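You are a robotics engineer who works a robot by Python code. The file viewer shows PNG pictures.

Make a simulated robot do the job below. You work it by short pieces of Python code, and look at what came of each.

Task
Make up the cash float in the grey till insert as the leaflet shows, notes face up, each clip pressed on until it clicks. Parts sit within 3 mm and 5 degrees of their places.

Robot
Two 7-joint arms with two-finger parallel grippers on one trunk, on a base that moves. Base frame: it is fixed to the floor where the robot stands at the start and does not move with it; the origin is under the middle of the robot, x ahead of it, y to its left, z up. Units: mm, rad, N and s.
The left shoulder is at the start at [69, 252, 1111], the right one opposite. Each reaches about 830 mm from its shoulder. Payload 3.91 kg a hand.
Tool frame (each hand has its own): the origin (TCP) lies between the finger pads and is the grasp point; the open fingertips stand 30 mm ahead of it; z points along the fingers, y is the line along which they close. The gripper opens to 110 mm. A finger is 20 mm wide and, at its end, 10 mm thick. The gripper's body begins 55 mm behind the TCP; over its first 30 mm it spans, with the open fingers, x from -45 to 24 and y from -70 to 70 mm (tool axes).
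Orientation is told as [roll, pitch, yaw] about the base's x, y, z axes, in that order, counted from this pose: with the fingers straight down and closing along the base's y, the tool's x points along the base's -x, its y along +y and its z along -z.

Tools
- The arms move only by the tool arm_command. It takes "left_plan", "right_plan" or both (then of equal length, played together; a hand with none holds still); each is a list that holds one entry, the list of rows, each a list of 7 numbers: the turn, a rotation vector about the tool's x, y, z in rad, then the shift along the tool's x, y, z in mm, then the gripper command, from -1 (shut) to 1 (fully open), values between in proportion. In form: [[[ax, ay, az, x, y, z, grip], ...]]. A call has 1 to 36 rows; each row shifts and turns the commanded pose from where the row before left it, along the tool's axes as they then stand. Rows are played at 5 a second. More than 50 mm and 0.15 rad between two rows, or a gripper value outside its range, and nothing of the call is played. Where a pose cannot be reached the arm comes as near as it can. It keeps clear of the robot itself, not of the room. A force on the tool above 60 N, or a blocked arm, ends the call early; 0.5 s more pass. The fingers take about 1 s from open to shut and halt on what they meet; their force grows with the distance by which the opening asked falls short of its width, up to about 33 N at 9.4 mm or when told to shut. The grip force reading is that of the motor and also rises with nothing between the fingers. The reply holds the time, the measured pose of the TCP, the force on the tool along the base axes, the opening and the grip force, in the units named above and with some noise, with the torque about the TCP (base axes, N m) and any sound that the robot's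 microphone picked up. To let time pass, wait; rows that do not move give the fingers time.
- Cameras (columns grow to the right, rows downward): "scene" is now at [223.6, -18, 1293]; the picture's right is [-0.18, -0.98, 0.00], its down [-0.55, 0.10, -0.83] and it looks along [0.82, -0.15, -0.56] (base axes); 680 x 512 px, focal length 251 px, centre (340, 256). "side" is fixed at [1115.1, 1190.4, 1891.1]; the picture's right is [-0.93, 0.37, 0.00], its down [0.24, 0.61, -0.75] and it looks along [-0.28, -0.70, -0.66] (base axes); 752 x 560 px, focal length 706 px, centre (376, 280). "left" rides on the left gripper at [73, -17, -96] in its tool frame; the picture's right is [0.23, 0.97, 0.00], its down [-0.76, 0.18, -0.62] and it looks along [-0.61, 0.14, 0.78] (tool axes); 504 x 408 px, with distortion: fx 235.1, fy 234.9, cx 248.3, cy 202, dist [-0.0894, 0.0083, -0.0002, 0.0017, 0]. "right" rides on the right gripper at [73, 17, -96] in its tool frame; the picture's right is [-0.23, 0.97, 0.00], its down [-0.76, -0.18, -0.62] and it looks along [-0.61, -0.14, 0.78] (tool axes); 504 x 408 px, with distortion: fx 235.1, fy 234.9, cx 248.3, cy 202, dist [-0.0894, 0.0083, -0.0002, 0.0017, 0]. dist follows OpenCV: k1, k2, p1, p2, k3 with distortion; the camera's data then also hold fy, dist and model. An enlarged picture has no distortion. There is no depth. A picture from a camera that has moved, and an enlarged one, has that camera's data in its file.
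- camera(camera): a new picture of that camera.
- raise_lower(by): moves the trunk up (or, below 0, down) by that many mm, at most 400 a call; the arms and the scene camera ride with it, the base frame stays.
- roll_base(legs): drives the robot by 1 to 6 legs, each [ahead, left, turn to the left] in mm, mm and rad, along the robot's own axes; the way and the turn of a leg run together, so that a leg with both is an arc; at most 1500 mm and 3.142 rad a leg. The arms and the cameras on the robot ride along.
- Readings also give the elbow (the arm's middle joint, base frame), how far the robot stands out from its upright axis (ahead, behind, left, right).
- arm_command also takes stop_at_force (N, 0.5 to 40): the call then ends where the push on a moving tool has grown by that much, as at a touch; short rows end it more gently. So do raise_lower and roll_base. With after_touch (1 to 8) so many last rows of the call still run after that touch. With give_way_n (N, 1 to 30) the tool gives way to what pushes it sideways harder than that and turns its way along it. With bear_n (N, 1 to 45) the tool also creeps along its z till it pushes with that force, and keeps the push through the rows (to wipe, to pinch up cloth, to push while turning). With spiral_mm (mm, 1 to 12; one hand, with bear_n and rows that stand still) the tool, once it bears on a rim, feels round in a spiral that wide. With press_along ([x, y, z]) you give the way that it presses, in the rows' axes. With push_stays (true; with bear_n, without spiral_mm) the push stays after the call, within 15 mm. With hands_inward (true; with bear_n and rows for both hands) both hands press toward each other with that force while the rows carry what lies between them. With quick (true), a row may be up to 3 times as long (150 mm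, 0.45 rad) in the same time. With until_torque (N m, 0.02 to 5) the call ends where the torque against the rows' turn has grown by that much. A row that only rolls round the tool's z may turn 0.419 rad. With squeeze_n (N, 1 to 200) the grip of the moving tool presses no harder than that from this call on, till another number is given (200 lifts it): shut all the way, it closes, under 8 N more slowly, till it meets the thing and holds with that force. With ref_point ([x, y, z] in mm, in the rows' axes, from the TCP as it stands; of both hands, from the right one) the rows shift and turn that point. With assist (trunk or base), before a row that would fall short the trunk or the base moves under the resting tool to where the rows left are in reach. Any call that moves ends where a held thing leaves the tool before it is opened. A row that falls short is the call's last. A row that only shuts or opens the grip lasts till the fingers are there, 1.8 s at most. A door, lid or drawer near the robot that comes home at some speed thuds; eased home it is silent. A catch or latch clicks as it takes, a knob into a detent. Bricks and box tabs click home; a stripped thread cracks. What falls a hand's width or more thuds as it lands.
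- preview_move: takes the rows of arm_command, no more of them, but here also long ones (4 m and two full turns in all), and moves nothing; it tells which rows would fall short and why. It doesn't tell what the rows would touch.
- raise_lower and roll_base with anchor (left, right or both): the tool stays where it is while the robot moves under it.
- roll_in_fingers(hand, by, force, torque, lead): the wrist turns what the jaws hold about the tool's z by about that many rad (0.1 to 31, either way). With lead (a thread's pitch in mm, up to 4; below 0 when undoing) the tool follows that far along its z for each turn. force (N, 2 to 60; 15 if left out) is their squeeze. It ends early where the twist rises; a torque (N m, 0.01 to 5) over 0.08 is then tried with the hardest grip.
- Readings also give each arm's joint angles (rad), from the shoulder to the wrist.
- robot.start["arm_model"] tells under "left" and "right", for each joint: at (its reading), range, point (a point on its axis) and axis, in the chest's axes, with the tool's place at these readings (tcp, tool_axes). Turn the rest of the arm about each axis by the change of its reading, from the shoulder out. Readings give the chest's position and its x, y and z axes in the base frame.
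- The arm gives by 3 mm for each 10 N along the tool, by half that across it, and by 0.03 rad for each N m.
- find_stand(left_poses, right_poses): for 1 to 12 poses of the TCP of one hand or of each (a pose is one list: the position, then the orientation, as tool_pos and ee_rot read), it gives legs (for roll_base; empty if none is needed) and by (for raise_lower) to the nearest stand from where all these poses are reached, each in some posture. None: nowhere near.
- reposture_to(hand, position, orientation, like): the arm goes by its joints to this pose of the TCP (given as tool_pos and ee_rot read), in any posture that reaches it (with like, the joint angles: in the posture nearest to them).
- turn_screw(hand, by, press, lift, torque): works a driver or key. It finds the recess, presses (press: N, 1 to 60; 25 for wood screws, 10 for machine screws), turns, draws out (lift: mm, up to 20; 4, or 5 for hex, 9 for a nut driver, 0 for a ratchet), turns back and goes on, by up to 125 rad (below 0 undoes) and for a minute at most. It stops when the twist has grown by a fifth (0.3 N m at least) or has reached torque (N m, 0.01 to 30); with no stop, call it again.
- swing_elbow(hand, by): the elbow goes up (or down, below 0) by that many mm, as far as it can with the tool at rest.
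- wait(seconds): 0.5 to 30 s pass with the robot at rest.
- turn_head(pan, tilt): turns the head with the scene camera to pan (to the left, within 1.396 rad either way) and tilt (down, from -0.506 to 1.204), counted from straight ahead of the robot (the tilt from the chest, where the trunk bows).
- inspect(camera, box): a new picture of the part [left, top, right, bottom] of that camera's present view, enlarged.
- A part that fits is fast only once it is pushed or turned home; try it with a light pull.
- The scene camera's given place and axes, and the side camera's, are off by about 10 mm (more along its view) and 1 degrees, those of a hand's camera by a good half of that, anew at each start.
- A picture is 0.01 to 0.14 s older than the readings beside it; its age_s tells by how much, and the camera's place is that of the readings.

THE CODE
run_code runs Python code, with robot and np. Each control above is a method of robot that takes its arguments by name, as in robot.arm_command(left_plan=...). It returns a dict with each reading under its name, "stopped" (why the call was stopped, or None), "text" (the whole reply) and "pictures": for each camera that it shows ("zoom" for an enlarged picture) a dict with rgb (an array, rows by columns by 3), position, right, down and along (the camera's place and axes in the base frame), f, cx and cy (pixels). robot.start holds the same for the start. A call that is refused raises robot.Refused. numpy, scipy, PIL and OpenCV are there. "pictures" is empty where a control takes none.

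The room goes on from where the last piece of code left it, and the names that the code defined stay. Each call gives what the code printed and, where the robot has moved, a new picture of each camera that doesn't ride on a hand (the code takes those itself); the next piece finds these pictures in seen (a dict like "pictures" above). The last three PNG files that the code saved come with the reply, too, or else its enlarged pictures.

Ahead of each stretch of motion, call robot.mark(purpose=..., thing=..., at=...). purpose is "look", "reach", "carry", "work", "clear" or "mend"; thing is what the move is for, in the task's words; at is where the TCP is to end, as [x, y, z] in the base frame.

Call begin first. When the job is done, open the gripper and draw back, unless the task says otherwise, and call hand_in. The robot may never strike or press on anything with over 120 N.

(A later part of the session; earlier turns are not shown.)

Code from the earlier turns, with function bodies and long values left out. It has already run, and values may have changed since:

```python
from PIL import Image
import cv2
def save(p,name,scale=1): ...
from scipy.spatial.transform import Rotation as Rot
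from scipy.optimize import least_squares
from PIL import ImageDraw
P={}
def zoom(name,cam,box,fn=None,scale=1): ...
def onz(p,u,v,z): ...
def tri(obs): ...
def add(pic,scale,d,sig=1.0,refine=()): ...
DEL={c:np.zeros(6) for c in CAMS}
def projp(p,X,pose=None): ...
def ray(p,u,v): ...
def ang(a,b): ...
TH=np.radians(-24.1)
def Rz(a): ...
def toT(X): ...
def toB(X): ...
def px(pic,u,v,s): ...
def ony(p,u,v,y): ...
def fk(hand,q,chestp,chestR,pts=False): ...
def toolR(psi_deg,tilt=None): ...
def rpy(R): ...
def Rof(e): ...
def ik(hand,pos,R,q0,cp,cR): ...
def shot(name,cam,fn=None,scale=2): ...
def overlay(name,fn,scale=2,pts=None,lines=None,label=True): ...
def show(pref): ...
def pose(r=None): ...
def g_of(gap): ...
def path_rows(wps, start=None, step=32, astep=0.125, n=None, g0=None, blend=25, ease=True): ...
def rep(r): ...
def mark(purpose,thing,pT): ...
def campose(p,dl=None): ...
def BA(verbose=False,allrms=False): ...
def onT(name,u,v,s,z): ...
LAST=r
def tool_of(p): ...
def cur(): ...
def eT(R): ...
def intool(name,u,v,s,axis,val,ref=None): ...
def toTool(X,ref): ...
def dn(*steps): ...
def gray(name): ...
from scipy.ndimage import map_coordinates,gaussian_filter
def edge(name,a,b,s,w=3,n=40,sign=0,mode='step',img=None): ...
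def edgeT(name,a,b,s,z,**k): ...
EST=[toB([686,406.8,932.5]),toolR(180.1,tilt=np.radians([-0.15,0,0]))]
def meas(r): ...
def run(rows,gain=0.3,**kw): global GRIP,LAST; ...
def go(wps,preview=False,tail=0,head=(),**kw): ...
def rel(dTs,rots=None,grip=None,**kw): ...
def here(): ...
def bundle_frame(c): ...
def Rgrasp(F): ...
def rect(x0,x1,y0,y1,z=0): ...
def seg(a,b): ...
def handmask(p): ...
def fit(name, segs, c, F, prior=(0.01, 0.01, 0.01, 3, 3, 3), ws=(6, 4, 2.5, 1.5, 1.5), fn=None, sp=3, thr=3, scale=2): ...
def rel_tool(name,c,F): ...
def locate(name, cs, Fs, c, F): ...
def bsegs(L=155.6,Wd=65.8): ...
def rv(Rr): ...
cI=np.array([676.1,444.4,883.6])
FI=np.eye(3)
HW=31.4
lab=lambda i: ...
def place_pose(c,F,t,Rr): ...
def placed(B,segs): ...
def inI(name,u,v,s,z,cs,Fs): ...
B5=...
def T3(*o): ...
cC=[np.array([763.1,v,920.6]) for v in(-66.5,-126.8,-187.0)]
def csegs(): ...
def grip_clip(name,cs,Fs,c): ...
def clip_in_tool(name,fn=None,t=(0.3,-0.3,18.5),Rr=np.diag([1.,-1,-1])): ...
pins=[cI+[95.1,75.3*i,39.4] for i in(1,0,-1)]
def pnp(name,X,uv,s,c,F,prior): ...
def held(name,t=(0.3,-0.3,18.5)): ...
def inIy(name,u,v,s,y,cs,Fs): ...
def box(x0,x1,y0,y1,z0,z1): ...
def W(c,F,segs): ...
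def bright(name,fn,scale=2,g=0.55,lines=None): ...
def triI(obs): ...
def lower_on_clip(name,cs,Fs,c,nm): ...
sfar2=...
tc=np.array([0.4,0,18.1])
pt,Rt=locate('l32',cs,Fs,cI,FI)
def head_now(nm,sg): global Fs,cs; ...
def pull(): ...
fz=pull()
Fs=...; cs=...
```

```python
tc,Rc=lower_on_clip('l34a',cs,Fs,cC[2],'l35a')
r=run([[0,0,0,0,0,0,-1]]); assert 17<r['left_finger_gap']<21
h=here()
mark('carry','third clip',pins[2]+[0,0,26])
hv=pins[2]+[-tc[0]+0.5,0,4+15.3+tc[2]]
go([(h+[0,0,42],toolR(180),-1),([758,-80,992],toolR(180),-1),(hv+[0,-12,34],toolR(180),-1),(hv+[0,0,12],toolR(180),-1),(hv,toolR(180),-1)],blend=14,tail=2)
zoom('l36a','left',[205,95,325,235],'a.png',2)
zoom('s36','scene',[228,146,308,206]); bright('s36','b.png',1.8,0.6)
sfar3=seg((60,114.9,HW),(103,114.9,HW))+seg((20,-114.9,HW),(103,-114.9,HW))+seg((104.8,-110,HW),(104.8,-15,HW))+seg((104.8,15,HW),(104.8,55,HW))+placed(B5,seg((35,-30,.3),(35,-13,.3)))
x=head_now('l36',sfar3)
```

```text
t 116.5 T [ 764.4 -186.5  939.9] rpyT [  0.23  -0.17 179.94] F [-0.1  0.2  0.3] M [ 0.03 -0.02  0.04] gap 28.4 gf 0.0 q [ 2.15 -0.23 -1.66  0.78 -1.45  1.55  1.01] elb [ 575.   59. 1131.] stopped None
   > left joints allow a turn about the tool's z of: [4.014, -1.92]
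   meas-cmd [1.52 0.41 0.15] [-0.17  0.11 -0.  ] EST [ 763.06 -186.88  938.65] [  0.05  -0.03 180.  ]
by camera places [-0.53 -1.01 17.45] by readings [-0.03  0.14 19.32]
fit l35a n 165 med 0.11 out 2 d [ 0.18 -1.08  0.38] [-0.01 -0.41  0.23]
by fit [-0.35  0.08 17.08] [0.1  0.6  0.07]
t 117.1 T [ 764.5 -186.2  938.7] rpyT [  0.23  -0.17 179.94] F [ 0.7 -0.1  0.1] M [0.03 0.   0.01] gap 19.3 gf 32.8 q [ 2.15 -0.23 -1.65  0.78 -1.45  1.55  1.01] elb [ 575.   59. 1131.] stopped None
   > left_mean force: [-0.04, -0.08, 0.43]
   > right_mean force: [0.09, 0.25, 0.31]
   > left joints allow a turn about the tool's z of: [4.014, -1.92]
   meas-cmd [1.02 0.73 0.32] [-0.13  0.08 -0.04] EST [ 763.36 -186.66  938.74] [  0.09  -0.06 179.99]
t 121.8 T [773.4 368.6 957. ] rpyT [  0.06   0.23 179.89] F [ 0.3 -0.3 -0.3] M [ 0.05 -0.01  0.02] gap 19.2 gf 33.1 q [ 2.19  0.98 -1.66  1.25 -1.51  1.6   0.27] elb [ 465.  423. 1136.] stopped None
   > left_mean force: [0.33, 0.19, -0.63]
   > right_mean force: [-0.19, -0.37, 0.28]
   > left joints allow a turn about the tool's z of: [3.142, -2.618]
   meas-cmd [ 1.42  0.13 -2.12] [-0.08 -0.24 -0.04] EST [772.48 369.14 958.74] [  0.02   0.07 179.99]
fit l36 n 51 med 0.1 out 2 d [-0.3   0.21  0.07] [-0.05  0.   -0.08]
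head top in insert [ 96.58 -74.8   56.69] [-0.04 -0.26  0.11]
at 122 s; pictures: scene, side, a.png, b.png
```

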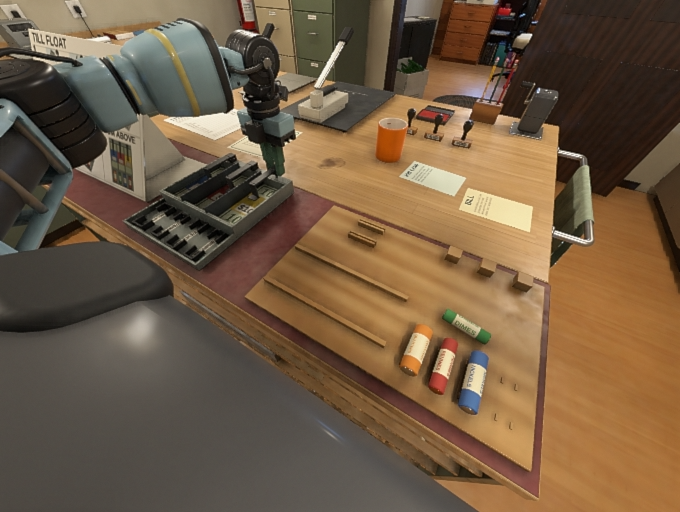

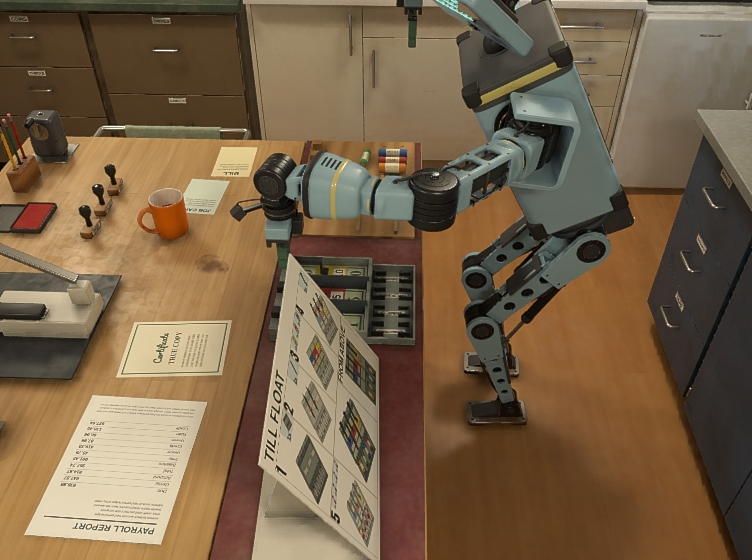

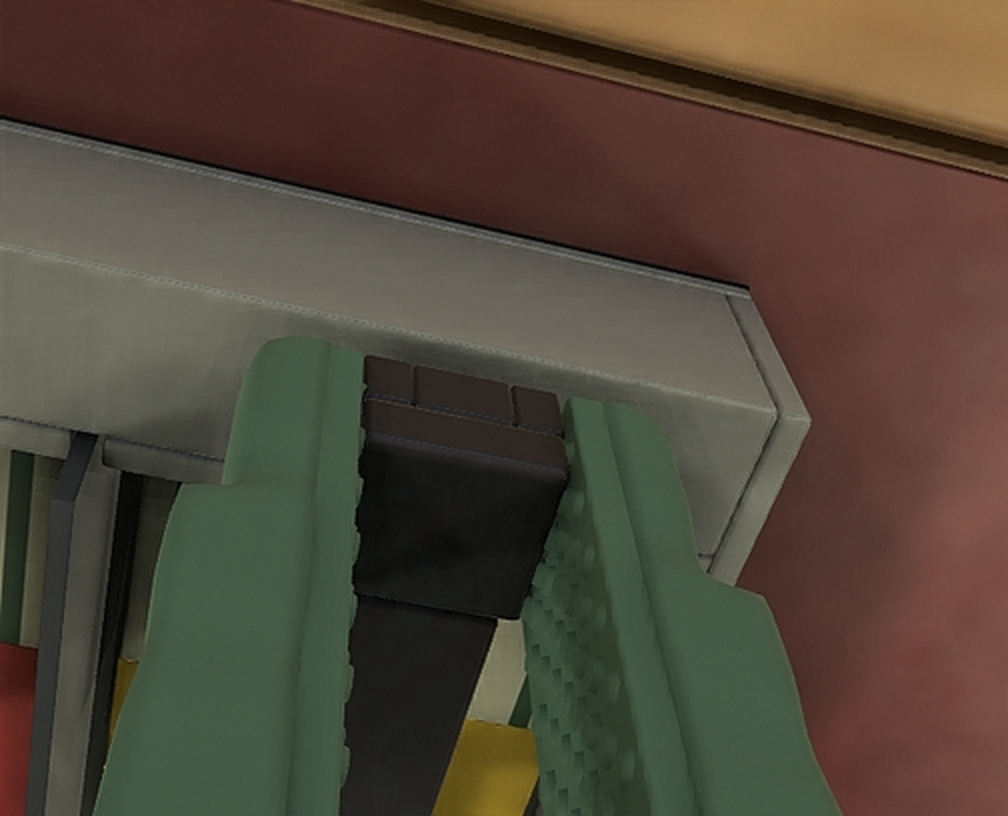

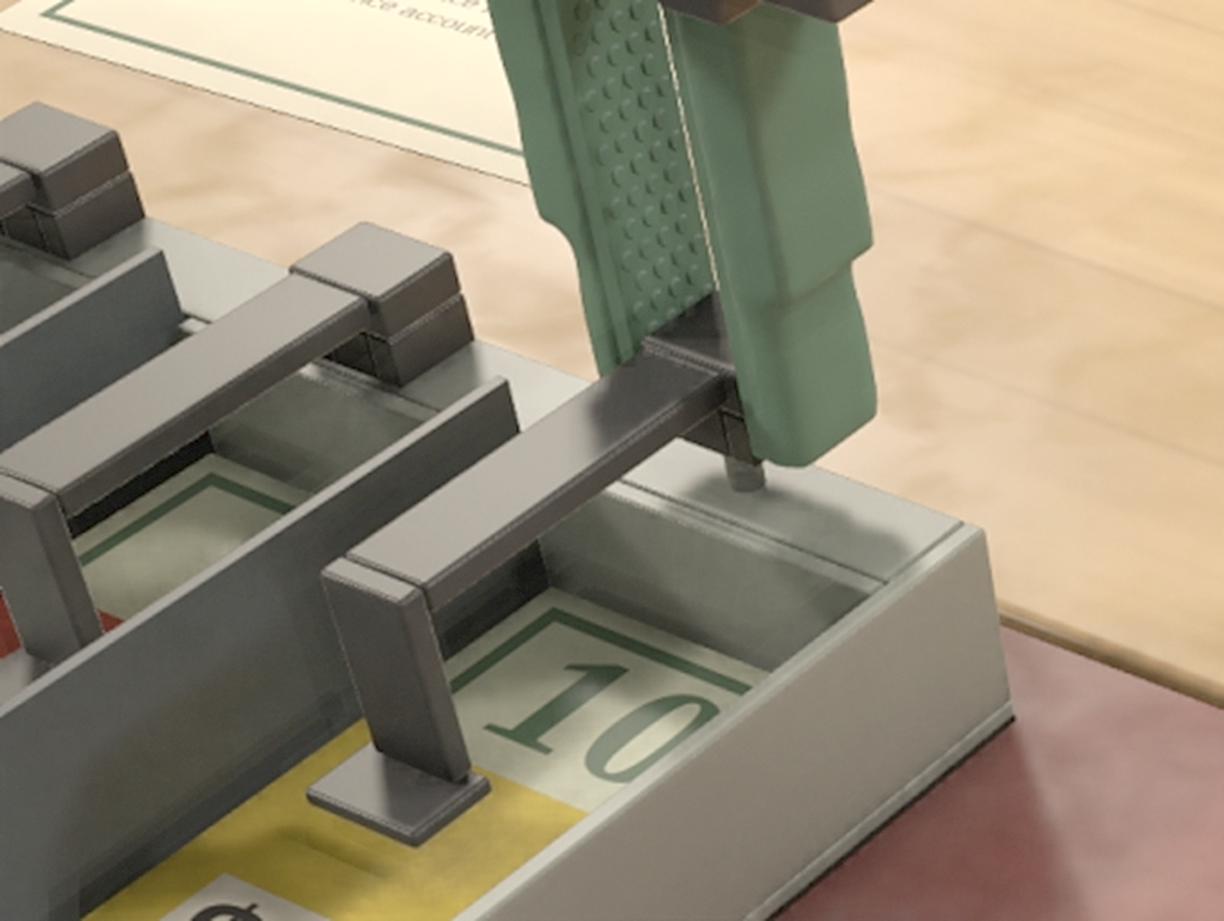

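```python
c36,F36=pnp('s36',[(95,-75.3,31.4),(85.2,-111.9,31.4),(104.8,-111.9,31.4),(85.96,-7.8,47.5),(103.5,-9.9,47.35)],[(748,482),(886,582),(964,521),(364,299),(449,253)],1.8,cI,FI,(.0005,.0005,.0005,2,2,2))
print('arm junction R',triI([('l36a',496,619,2,cs,Fs),('s36',718,376,1.8,c36,F36)]))
print('arm junction L',triI([('l36a',357,596,2,cs,Fs),('s36',643,347,1.8,c36,F36)]))
print('corner',inI('l36a',810,420,2,HW,cs,Fs),inI('l36a',779,414,2,HW,cs,Fs),inI('l36a',712,555,2,HW,cs,Fs), 'foot',inI('l36a',750,288,2,-3,cs,Fs))
```

```text
pnp rms 0.72 [ 1.08  1.42 -1.17] [ 0. -0. -0.]
arm junction R (array([ 87.8 , -82.16,  55.87]), [0.22, 0.22])
arm junction L (array([ 87.61, -67.79,  56.34]), [0.44, 0.44])
corner [ 104.74 -115.02   31.4 ] [ 104.66 -111.39   31.4 ] [  85.2  -111.07   31.4 ] foot [ 105.18 -115.26   -3.  ]
at 122 s; pictures: none, as the robot has not moved
```

```python
tc=np.array([-0.2,0.1,17.5])
pt,Rt=locate('l36',cs,Fs,cI,FI); EST[0],EST[1]=pt,Rt
mark('work','third clip',pins[2]+[0,0,25])
r=rel([[-1.7,-0.4,0.2],[0,0,0]],stop_at_force=5)
x=head_now('l37',sfar3)
d=np.array([95.0,-75.3])-x[:2]
if np.abs(d).max()<1.0:
    r=rel([[d[0],d[1],-0.6]]+dn(1,1,1,1,1,1,1,1,0.8,0.7,0.6),stop_at_force=7)
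    if 'snap' in r['text']: fz=pull()
```

```text
t 122.5 T [771.4 369.1 958.4] rpyT [  0.06   0.23 179.89] F [-0.5 -0.8 -0.4] M [ 0.01  0.   -0.01] gap 19.2 gf 32.9 q [ 2.19  0.99 -1.66  1.26 -1.51  1.6   0.28] elb [ 467.  424. 1133.] stopped None
   > left joints allow a turn about the tool's z of: [3.142, -2.618]
   meas-cmd [-0.23 -0.97  0.13] [-0.05  0.01 -0.15] EST [771.18 369.   957.61] [   0.06    0.25 -179.93]
fit l37 n 51 med 0.13 out 0 d [-0.71 -1.43 -0.76] [ 0.01 -0.23 -0.17]
head top in insert [ 94.55 -75.25  56.3 ] [-0.13 -0.02  0.21]
t 125.2 T [771.4 368.  947.3] rpyT [  0.17   0.06 179.94] F [-1.   0.1  2.7] M [-0.    0.13  0.  ] gap 19.2 gf 33.7 q [ 2.17  0.98 -1.66  1.26 -1.51  1.58  0.28] elb [ 467.  424. 1131.] stopped None
   > left joints allow a turn about the tool's z of: [3.142, -2.618]
   > heard: snap
   meas-cmd [-0.14 -0.78  0.38] [-0.13  0.19 -0.08] EST [771.59 368.71 947.03] [   0.1     0.19 -179.96]
t 126.2 T [771.4 368.  947.2] rpyT [  0.17  -0.06 179.94] F [-2.4 -0.7 -3. ] M [-0.05  0.08  0.01] gap 19.2 gf 33.5 q [ 2.17  0.98 -1.66  1.26 -1.51  1.59  0.28] elb [ 467.  424. 1131.] stopped None
   > left_mean force: [-3.45, 0.65, -3.95]
   > right_mean force: [-0.48, 0.24, 0.13]
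   > left joints allow a turn about the tool's z of: [3.142, -2.618]
   meas-cmd [-0.07 -0.55 -2.52] [-0.09  0.24 -0.05] EST [771.57 368.55 948.97] [   0.12    0.12 -179.97]
at 126 s; pictures: scene, side
```

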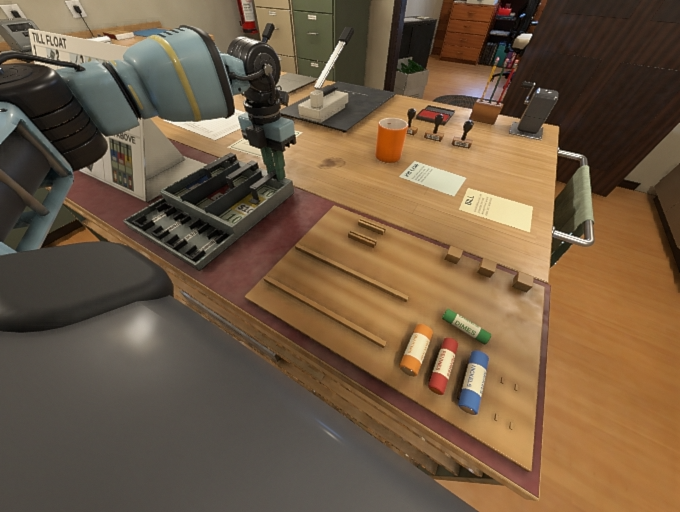

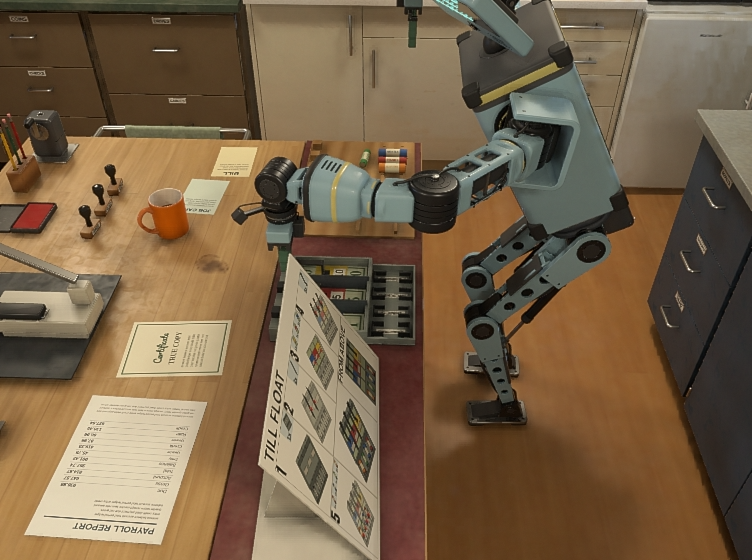

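```python
def TI(*o): x=tri([px(*a) for a in o]); return (toT(x[0])-cI).round(1),x[1]
print(TI(('s4b',212,287,1.5),('l4c',333,481,2),('s_ins1',236,313,1.5)),TI(('s4b',279,329,1.5),('l4c',513,508,2),('s_ins1',334,333,1.5)))
print(TI(('s4b',316,227,1.5),('l4c',297,406,2),('s_ins1',315,239,1.5)),TI(('s4b',387,265,1.5),('l4c',496,438,2),('s_ins1',409,256,1.5)))
print(TI(('s4b',111,340,1.5),('l4c',303,637,2)),TI(('s4b',194,391,1.5),('l4c',497,661,2)))
print('dimes',TI(('s4b',357,377,1.5),('l4c',680,534,2),('s_ins1',427,356,1.5)),TI(('s4b',418,408,1.5),('l4c',815,556,2),('s_ins1',509,373,1.5)))
def ortho(name,c,F,x0,x1,y0,y1,z,k=4,g=0.6):
    xs=np.arange(x1,x0,-1/k); ys=np.arange(y1,y0,-1/k); Xg,Yg=np.meshgrid(xs,ys,indexing='ij')
    pts=toB(c+np.c_[Xg.ravel(),Yg.ravel(),np.full(Xg.size,z)]@F.T); uv=projp(P[name],pts).astype(np.float32)
    im=cv2.remap(np.asarray(P[name]['rgb']).astype(np.uint8),uv[:,0].reshape(Xg.shape),uv[:,1].reshape(Xg.shape),cv2.INTER_CUBIC)
    im=Image.fromarray(np.clip((im/255.)**g*280,0,255).astype(np.uint8)); dr=ImageDraw.Draw(im)
    for x in np.arange(np.ceil(x0/10)*10,x1,10): dr.line([(0,(x1-x)*k),(8,(x1-x)*k)],fill=(255,0,255)); dr.text((10,(x1-x)*k-5),str(int(x)),fill=(255,255,0))
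    for y in np.arange(np.ceil(y0/10)*10,y1,10): dr.line([((y1-y)*k,0),((y1-y)*k,8)],fill=(255,0,255)); dr.text(((y1-y)*k-8,9),str(int(y)),fill=(255,255,0))
    return im
zoom('d_cr','side',[365,258,425,350])
a=ortho('d_cr',cI,FI,-190,-80,-122,122,13.5,5); b=ortho('s4b',cI,FI,-190,-80,-122,122,13.5,5)
im=Image.new('RGB',(a.width,a.height*2)); im.paste(a,(0,0)); im.paste(b,(0,a.height)); im.save('a.png')
```

```text
(array([-145.5,   97.4,    8.8]), [3.3, 5.3, 2.1]) (array([-145.6,   68.6,    8.3]), [3.8, 5.0, 1.3])
(array([-119.7,   95.8,   13.4]), [0.4, 0.2, 0.6]) (array([-119.6,   66.5,   13.4]), [0.4, 0.1, 0.5])
(array([-172.7,   97.3,   13.7]), [0.1, 0.1]) (array([-172.8,   65.4,   12.4]), [0.6, 0.6])
dimes (array([-146. ,   40.7,    6.7]), [2.5, 3.7, 1.5]) (array([-145.6,   17.6,    6.6]), [2.6, 3.1, 0.5])
at 126 s; pictures: a.png
```

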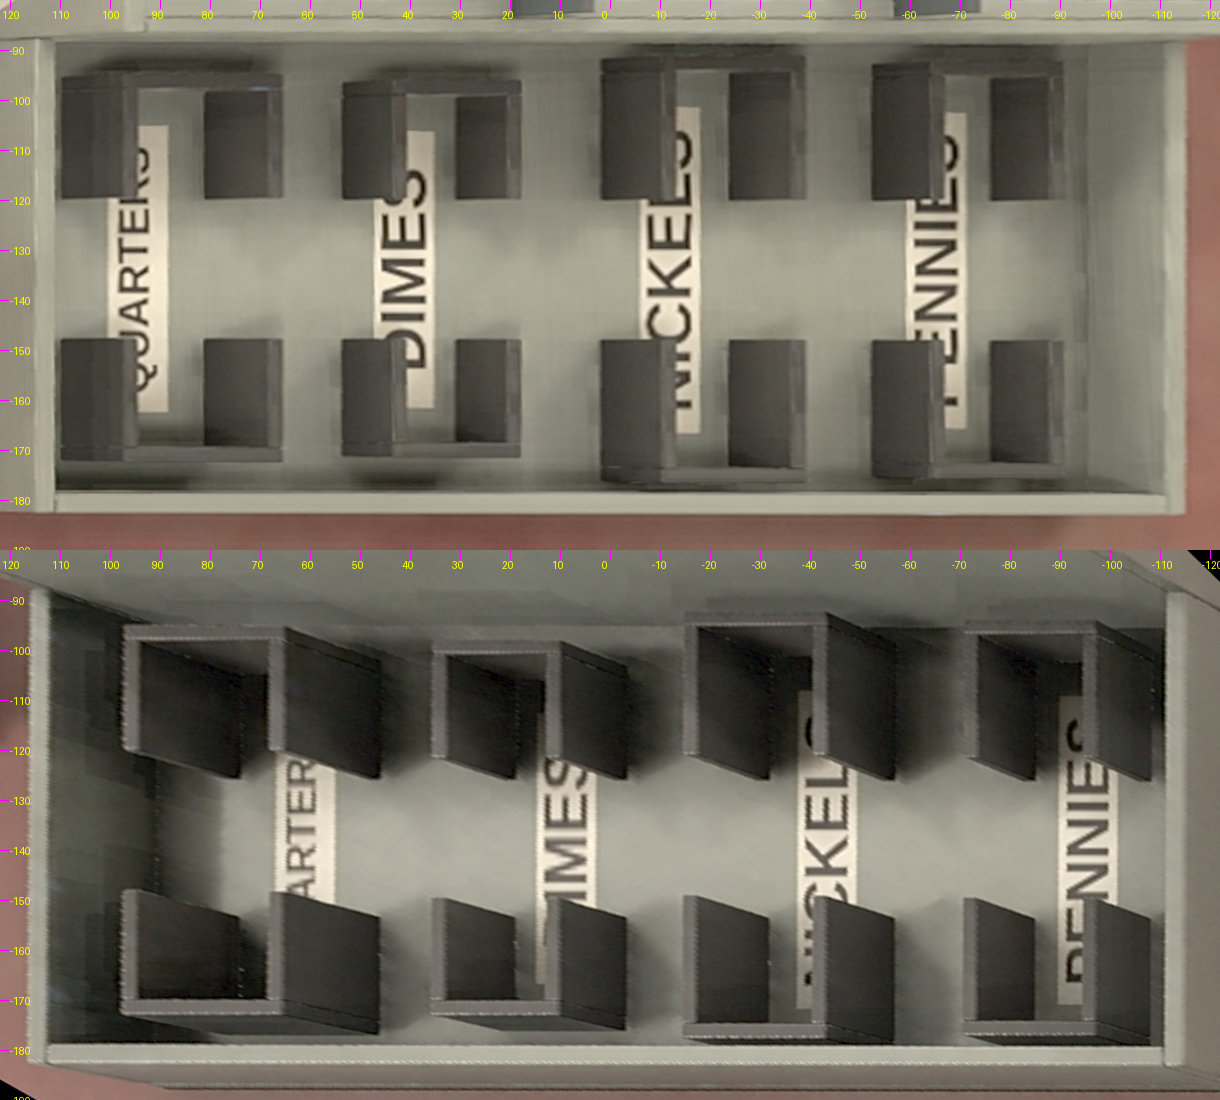

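```python
E={'N':T3(('r_board',318,185,2),('s_rolls',540,505,1.5)),'P':T3(('r_board',441,211,2),('s_rolls',363,466,1.5)),'Q':T3(('r_board',562,244,2),('s_rolls',187,418,1.5)),'D':T3(('d_rolls',253,485,1.5),('s_clip',346,560,1.5),('l12',812,308,2))}
print(E)
def cyl_pts(p,c,F,r,L,lab,cpose,bev=1.0):
    # sample points and tangents (table frame) of what this camera sees of a roll
    o=F.T@(toT(cpose[0])-c); d=np.hypot(o[1],o[2]); a0=np.arctan2(o[2],o[1]); da=np.arccos(r/d); A=[];B=[]
    for s in(-1,1):
        a=a0+s*da
        for x in np.linspace(-L/2+3,L/2-3,30): A.append([x,r*np.cos(a),r*np.sin(a)]);B.append([1,0,0])
    for x,rr in [(-lab,r),(lab,r)]:
        for a in a0+np.linspace(-.75,.75,14)*da: A.append([x,rr*np.cos(a),rr*np.sin(a)]);B.append([0,-np.sin(a),np.cos(a)])
    for s in(-1,1):
        facing=s*o[0]>L/2
        for a in a0+(np.pi if facing else 0)+np.linspace(-.6,.6,12)*da: A.append([s*(L/2-bev*.3),(r-bev*.3)*np.cos(a),(r-bev*.3)*np.sin(a)]);B.append([0,-np.sin(a),np.cos(a)])
    return c+np.array(A)@F.T,np.array(B)@F.T
def fit_roll(names,c,yaw,r,L,lab,free=(1,1,1,1,1,1,1),pitch=0,ws=(8,5,3,2,1.5),fn=None,masks=None,F0=np.eye(3),prior=None):
    x0=np.r_[c,yaw,r,L,lab,pitch]; x=x0.copy(); pr=np.r_[np.where(free,[5,5,5,5,2,5,3],0.02),0.3] if prior is None else np.array(prior,float)
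    ims={n:gaussian_filter(np.asarray(P[n]['rgb']).astype(float),(.6,.6,0)) for n in names}
    Fx=lambda x: F0@Rot.from_euler('ZY',[x[3],x[7]],degrees=True).as_matrix()
    def pts(x,n): return cyl_pts(P[n],x[:3],Fx(x),x[4],x[5],x[6],campose(P[n]))
    for w in ws:
        T_={}
        for n in names:
            p=P[n];im=ims[n];H,Wd=im.shape[:2];A,B=pts(x,n); uv=projp(p,toB(A)); t=projp(p,toB(A+.3*B))-uv; t/=np.linalg.norm(t,axis=1)[:,None]; nn=np.c_[-t[:,1],t[:,0]]
            ok=(uv[:,0]>3)&(uv[:,0]<Wd-4)&(uv[:,1]>3)&(uv[:,1]<H-4)
            if masks and n in masks: ok[ok]&=masks[n][uv[ok,1].astype(int),uv[ok,0].astype(int)]==0
            o=np.arange(-w,w+.01,.125); q=uv[:,None,:]+o[None,:,None]*nn[:,None,:]
            g=np.stack([map_coordinates(im[...,k],[q[...,1],q[...,0]],order=1,mode='nearest') for k in range(3)],-1); gd=np.linalg.norm(gaussian_filter(np.gradient(g,.125,axis=1),(0,3,0)),axis=2)
            j=(gd*np.exp(-(o/w)**2*.5)).argmax(1); I=np.arange(len(j)); ok&=(gd[I,j]>4)&(j>0)&(j<len(o)-1); T_[n]=(q[I,j],nn,ok)
        def f(x):
            return np.concatenate([((projp(P[n],toB(pts(x,n)[0]))-T_[n][0])*T_[n][1]).sum(1)[T_[n][2]]/.7 for n in names]+[(x-x0)/pr])
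        x=least_squares(f,x,loss='cauchy',f_scale=max(1,w/3)).x
    e=f(x)[:-8]*.7; print('roll',x.round(2),'n',len(e),'med',np.median(np.abs(e)).round(2),'out',(np.abs(e)>1.2).sum())
    if fn:
        n=names[0]; I_=Image.fromarray(np.asarray(P[n]['rgb']).astype(np.uint8)); I_=I_.resize((I_.width*2,I_.height*2),Image.LANCZOS); dr=ImageDraw.Draw(I_)
        for (u,v),k in zip((projp(P[n],toB(pts(x,n)[0]))+.5)*2-.5,T_[n][2]): dr.ellipse([u-1,v-1,u+1,v+1],fill=(255,0,255) if k else (0,255,255))
        I_.save(fn)
    return x,Fx(x)
RO={}
for k,r_,L in [('Q',12.2,70),('P',9.6,76),('N',10.7,78)]:
    RO[k],_=fit_roll(['r_board','s_rolls','s1_clips','r1a'],E[k][0]+[L/2,0,0],0,r_,L,L*0.23)
RO['D'],_=fit_roll(['r_board','s_rolls','s1_clips','r1a','l1b','s_clip','d_rolls'],E['D'][0]+[0,-34,0],88,9,68,16,ws=(14,10,6,4,2,1.5),fn='a.png')
```

```text
{'N': (array([ 513. , -146.1,  898.5]), [0.2, 0.2]), 'P': (array([ 514.3, -106.6,  898.6]), [0.3, 0.3]), 'Q': (array([518.2, -66.2, 899.1]), [0.3, 0.3]), 'D': (array([633.8, -87.2, 894.5]), [1.8, 0.2, 1.7])}
roll [552.91 -66.62 899.42  -0.1   12.54  69.59  18.13   0.41] n 447 med 0.14 out 7
roll [ 552.87 -106.53  896.75   -0.19   10.02   75.76   18.17    0.42] n 448 med 0.24 out 2
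roll [ 552.65 -146.56  897.83   -0.24   11.01   77.86   18.15    0.4 ] n 448 med 0.21 out 1
roll [ 627.33 -119.51  896.13   82.17    9.38   68.16   18.09   -0.23] n 783 med 0.27 out 15
at 126 s; pictures: a.png
```

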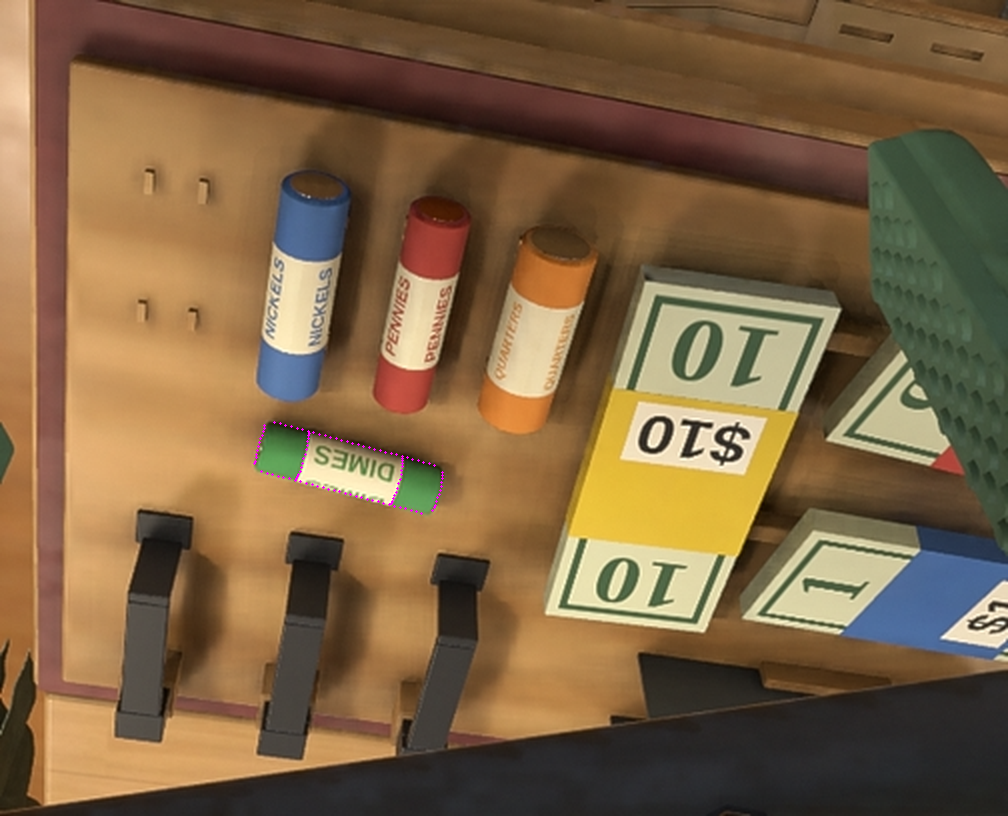

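```python
DIM={'Q':(12.5,70.,18.),'P':(10.,76.,18.),'N':(11.,78.,18.),'D':(9.4,68.,18.)}
YC={'Q':81.3,'D':27.1,'N':-27.1,'P':-81.3}; XC=-133.8
EST[0],EST[1]=toB([771.6,368.8,949.6]),toolR(180)
mark('clear','third clip',[771,369,988])
run([[0,0,0,0,0,0,g_of(33)]])
h=here(); c=RO['Q'][:3]
mark('reach','quarters roll',c+[0,0,22])
go([(h+[0,0,38],toolR(180),g_of(33)),(c+[15,30,75],toolR(180),g_of(34)),(c+[0,0,52],toolR(180),g_of(34))],blend=18,tail=2)
def fmask(name):
    p=P[name]; H,Wd=p['rgb'].shape[:2]; m=np.zeros((H,Wd),np.uint8); g=LAST['left_finger_gap']/2; t0,Rt=tool_of(p)
    for s in(-1,1):
        for (z0,z1,th,w) in[(30.5,2,11.5,11),(3,-56,15.5,13.5)]:
            cc=np.array([[x+.5,s*(g+y),z] for x in(-w,w) for y in(-.3,th) for z in(z0,z1)]); uv=projp(p,t0+cc@Rt.T,campose(p,DEL['left']))
            cv2.fillConvexPoly(m,cv2.convexHull(uv.astype(np.int32)),1)
    return cv2.dilate(m,np.ones((7,7),np.uint8))
def see_roll(nm,k,c,yaw=0,fn='a.png',ws=(14,9,5,3,2,1.5),box=[175,60,345,265]):
    zoom(nm,'left',box); r_,L,lb=DIM[k]
    x,F=fit_roll([nm],c,yaw,r_,L,lb,ws=ws,fn=fn,masks={nm:fmask(nm)},prior=[4,4,3,3,.02,.05,.03,.2])
    t_,R_=rel_tool(nm,x[:3],F); print('roll in tool',t_.round(2),'axis',R_[:,0].round(4)); return x[:3],F,t_,R_
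cs,Fs,t_,R_=see_roll('l38a','Q',c)
```

```text
t 127.2 T [771.4 368.  947.2] rpyT [  0.17  -0.06 179.94] F [ 0.2  0.4 -0.5] M [-0.02  0.04  0.  ] gap 33.1 gf 0.2 q [ 2.17  0.98 -1.66  1.26 -1.51  1.59  0.28] elb [ 467.  424. 1131.] stopped None
   > left_mean force: [-0.35, 0.24, 0.2]
   > right_mean force: [-0.09, -0.07, -0.27]
   > left joints allow a turn about the tool's z of: [3.142, -2.618]
   meas-cmd [-0.11 -0.65 -2.35] [-0.18  0.04 -0.01] EST [771.57 368.61 948.89] [  0.05  -0.01 180.  ]
t 131.5 T [553.  -66.6 953.5] rpyT [  -0.17    0.4  -179.88] F [-0.4  0.  -0.6] M [ 0.01 -0.01  0.04] gap 33.1 gf 0.0 q [ 2.22  0.32 -1.62  2.08 -1.45  1.5   1.76] elb [ 582.  240. 1163.] stopped None
   > left_mean force: [-0.02, 0.01, -0.63]
   > right_mean force: [-0.27, 0.17, -0.19]
   > left joints allow a turn about the tool's z of: [4.712, -1.222]
   meas-cmd [0.39 0.21 1.1 ] [ 0.15 -0.37  0.08] EST [553.03 -66.56 951.75] [  -0.04    0.11 -179.97]
roll [552.02 -66.03 897.64  -1.99  12.51  69.99  16.75  13.12] n 100 med 0.62 out 15
roll in tool [-1.9  -0.08 53.89] axis [0.972  0.0352 0.2325]
at 132 s; pictures: scene, side, a.png
```

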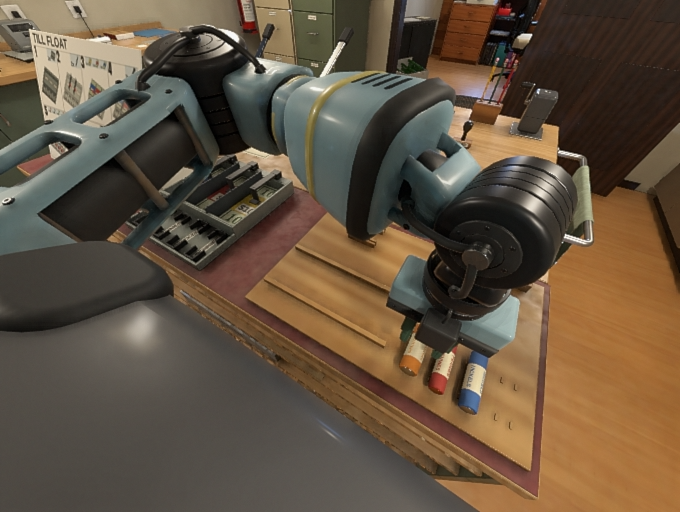

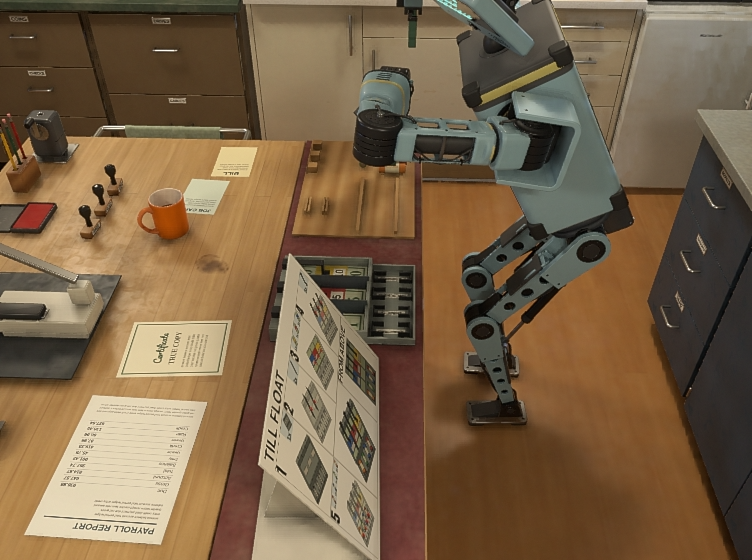

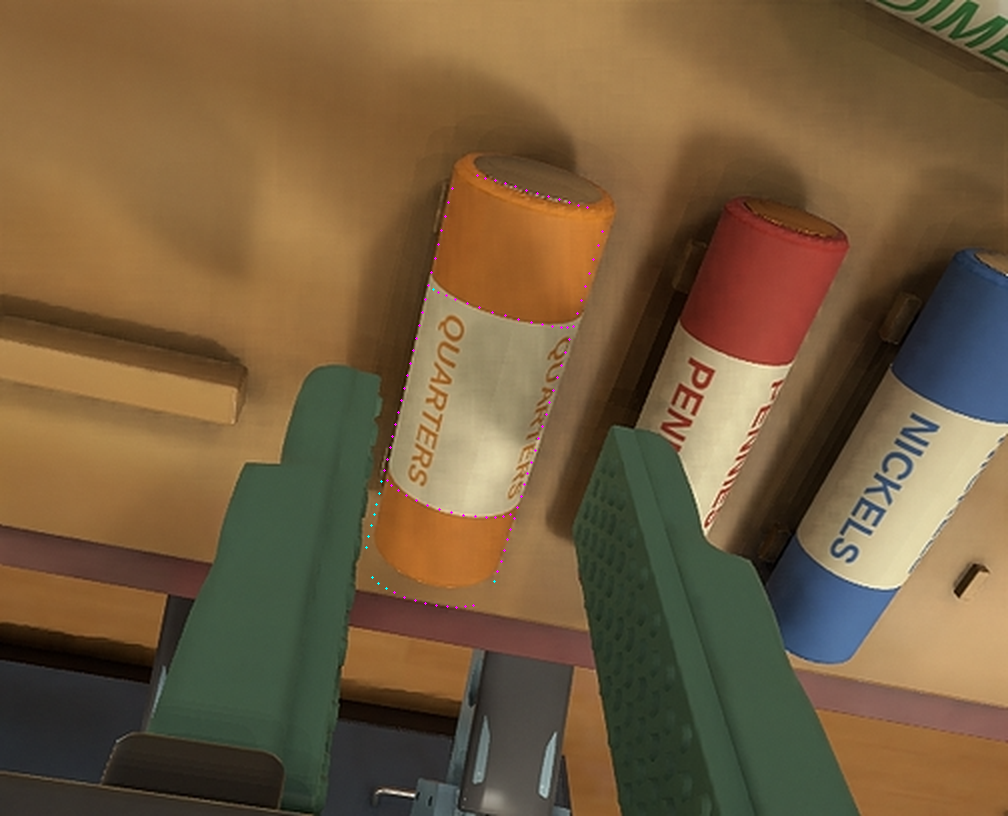

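```python
import inspect as _i
from scipy.optimize import least_squares as _ls
def least_squares(f,x0,loss='linear',f_scale=1.0,**kw):
    if loss!='cauchy': return _ls(f,x0,loss=loss,f_scale=f_scale,**kw)
    n=len(x0)
    def g(x):
        r=f(x); d=r[:-n]; return np.r_[np.sign(d)*f_scale*np.sqrt(np.log1p((d/f_scale)**2)),r[-n:]]
    return _ls(g,x0,**kw)
cs,Fs,t_,R_=see_roll('l38a','Q',c,ws=(6,4,3,2,1.5))
```

```text
roll [555.08 -66.06 899.    -0.2   12.51  69.99  18.    -0.2 ] n 107 med 0.13 out 1
roll in tool [ 1.16 -0.06 52.54] axis [1.     0.0043 0.0023]
at 132 s; pictures: a.png
```

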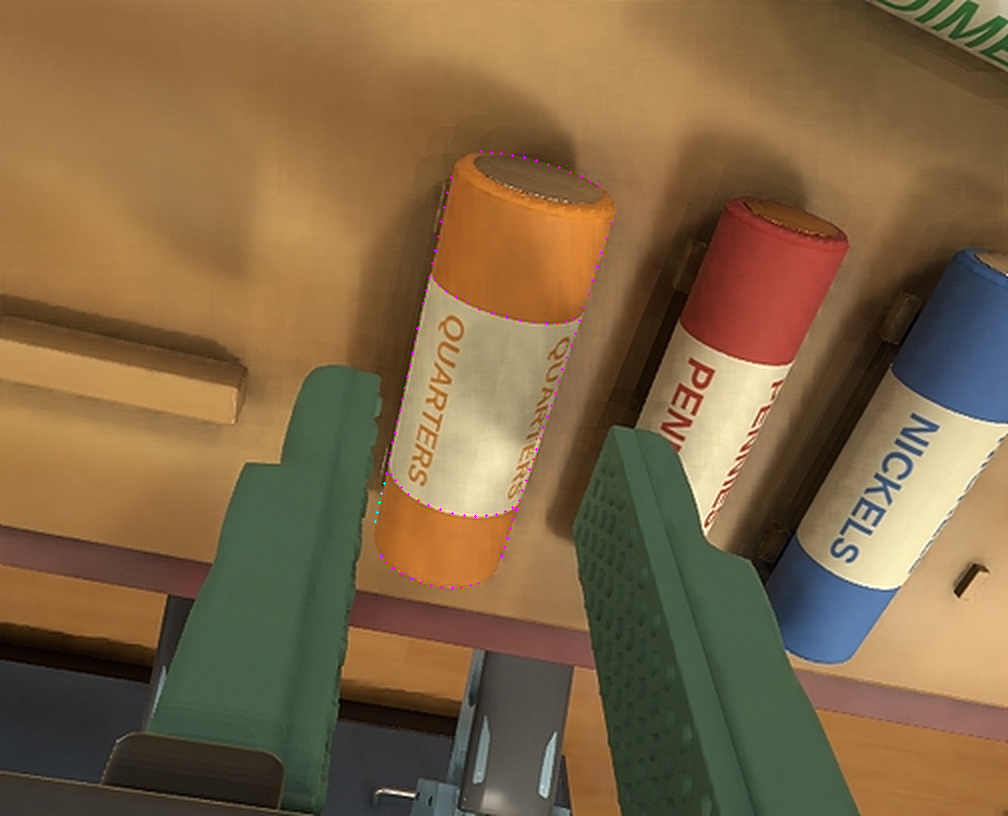

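```python
def pick_roll(k,nm,cs,Fs,zt=22.5,extra=6):
    c=RO[k][:3]; Fw=Rz(np.radians(RO[k][3])); t_,R_=rel_tool(nm,cs,Fs)
    # tool pose from the roll's place and heading; the roll's turn about its axis is not seen
    t0,Rt=tool_of(P[nm]); pt,Rt=locate(nm,cs,Fs,c,Fw); EST[0],EST[1]=pt,Rt
    Rg=Rgrasp(Fw); tgt=c+Fw@[-0.4,0,zt]; g=g_of(2*DIM[k][0]+extra)
    go([(tgt+[0,0,20],Rg,g),(tgt,Rg,g)],step=8,blend=5,tail=1)
    r=run([[0,0,0,0,0,0,-1]]); assert abs(r['left_finger_gap']-2*DIM[k][0]+1)<2.5
def carry_roll(k,via=None):
    h=here(); zc={'Q':13.4,'N':12,'P':11,'D':10.3}[k]; hv=cI+[XC-0.4,YC[k],zc+5+DIM[k][0]+22.5]
    mark('carry',NAME[k],cI+[XC,YC[k],DIM[k][0]+22.5])
    go([(h+[0,0,45],EST[1],-1)]+(via or [])+[(np.r_[hv[0],hv[1]-15,966],toolR(180),-1),(hv+[0,0,10],toolR(180),-1),(hv,toolR(180),-1)],blend=14,tail=2)
NAME={'Q':'quarters roll','N':'nickels roll','P':'pennies roll','D':'dimes roll'}
def roll_in_hand(nm,k,fn='a.png',ws=(6,4,3,2,1.5)):
    shot(nm+'r','left'); t0,Rt=tool_of(P[nm+'r']); F=Rz(TH).T@Rt@np.diag([1.,-1,-1]); r_,L,lb=DIM[k]
    zoom(nm,'left',[175,60,345,265])
    x,F=fit_roll([nm],toT(t0+Rt@[0.4,0,22.5]),0,r_,L,lb,ws=ws,fn=fn,masks={nm:fmask(nm)},prior=[3,1,2,.5,.02,.05,.03,.5],F0=F)
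    t_,R_=rel_tool(nm,x[:3],F); print('roll in tool',t_.round(2),'axis',R_[:,0].round(4)); return t_,R_
pick_roll('Q','l38a',cs,Fs)
carry_roll('Q')
tr,Rr=roll_in_hand('l39a','Q'); save(P['l39ar'],'b.png',2)
zoom('s39','scene',[115,165,215,240]); bright('s39','c.png',1.5,0.6)
```

```text
t 133.2 T [553.5 -65.2 922.3] rpyT [  0.11  -0.11 179.66] F [ 0.2  0.2 -0.2] M [-0.01  0.02  0.02] gap 31.3 gf 0.0 q [ 2.17  0.32 -1.67  2.09 -1.52  1.46  1.75] elb [ 582.  240. 1144.] stopped None
   > left joints allow a turn about the tool's z of: [4.712, -1.222]
   meas-cmd [1.13 0.8  0.45] [-0.11  0.1  -0.23] EST [552.85 -66.38 922.05] [  0.03  -0.03 179.83]
t 133.8 T [553.3 -65.4 922.3] rpyT [  0.11  -0.11 179.66] F [0.6 0.1 0.9] M [-0.02  0.01  0.03] gap 24.4 gf 33.2 q [ 2.17  0.32 -1.67  2.09 -1.52  1.46  1.75] elb [ 582.  240. 1144.] stopped None
   > left_mean force: [0.35, 0.04, 0.13]
   > right_mean force: [-0.17, -0.01, 0.16]
   > left joints allow a turn about the tool's z of: [4.712, -1.222]
   meas-cmd [0.7  0.41 0.31] [-0.08  0.06 -0.16] EST [553.06 -66.26 922.14] [  0.06  -0.05 179.78]
t 138.9 T [542.9 526.7 934.7] rpyT [  0.23   0.   179.66] F [ 0.3  0.6 -2.2] M [-0.   -0.02  0.  ] gap 24.4 gf 32.7 q [ 2.19  1.74 -1.63  1.73 -1.58  1.63 -0.  ] elb [ 237.  500. 1109.] stopped None
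   > left_mean force: [0.51, 0.27, -2.16]
   > right_mean force: [0.53, 0.32, 0.02]
   > left joints allow a turn about the tool's z of: [2.967, -2.967]
   meas-cmd [ 0.6   1.09 -2.31] [-0.25  0.04 -0.39] EST [542.08 526.03 936.31] [  0.07  -0.01 179.88]
roll [543.2  526.97 911.94   0.11  12.5   69.99  18.01  -0.2 ] n 62 med 0.19 out 0
roll in tool [ 1.1  -0.17 22.73] axis [ 1.     -0.0019 -0.0034]
at 139 s; pictures: scene, side, a.png, b.png, c.png
```

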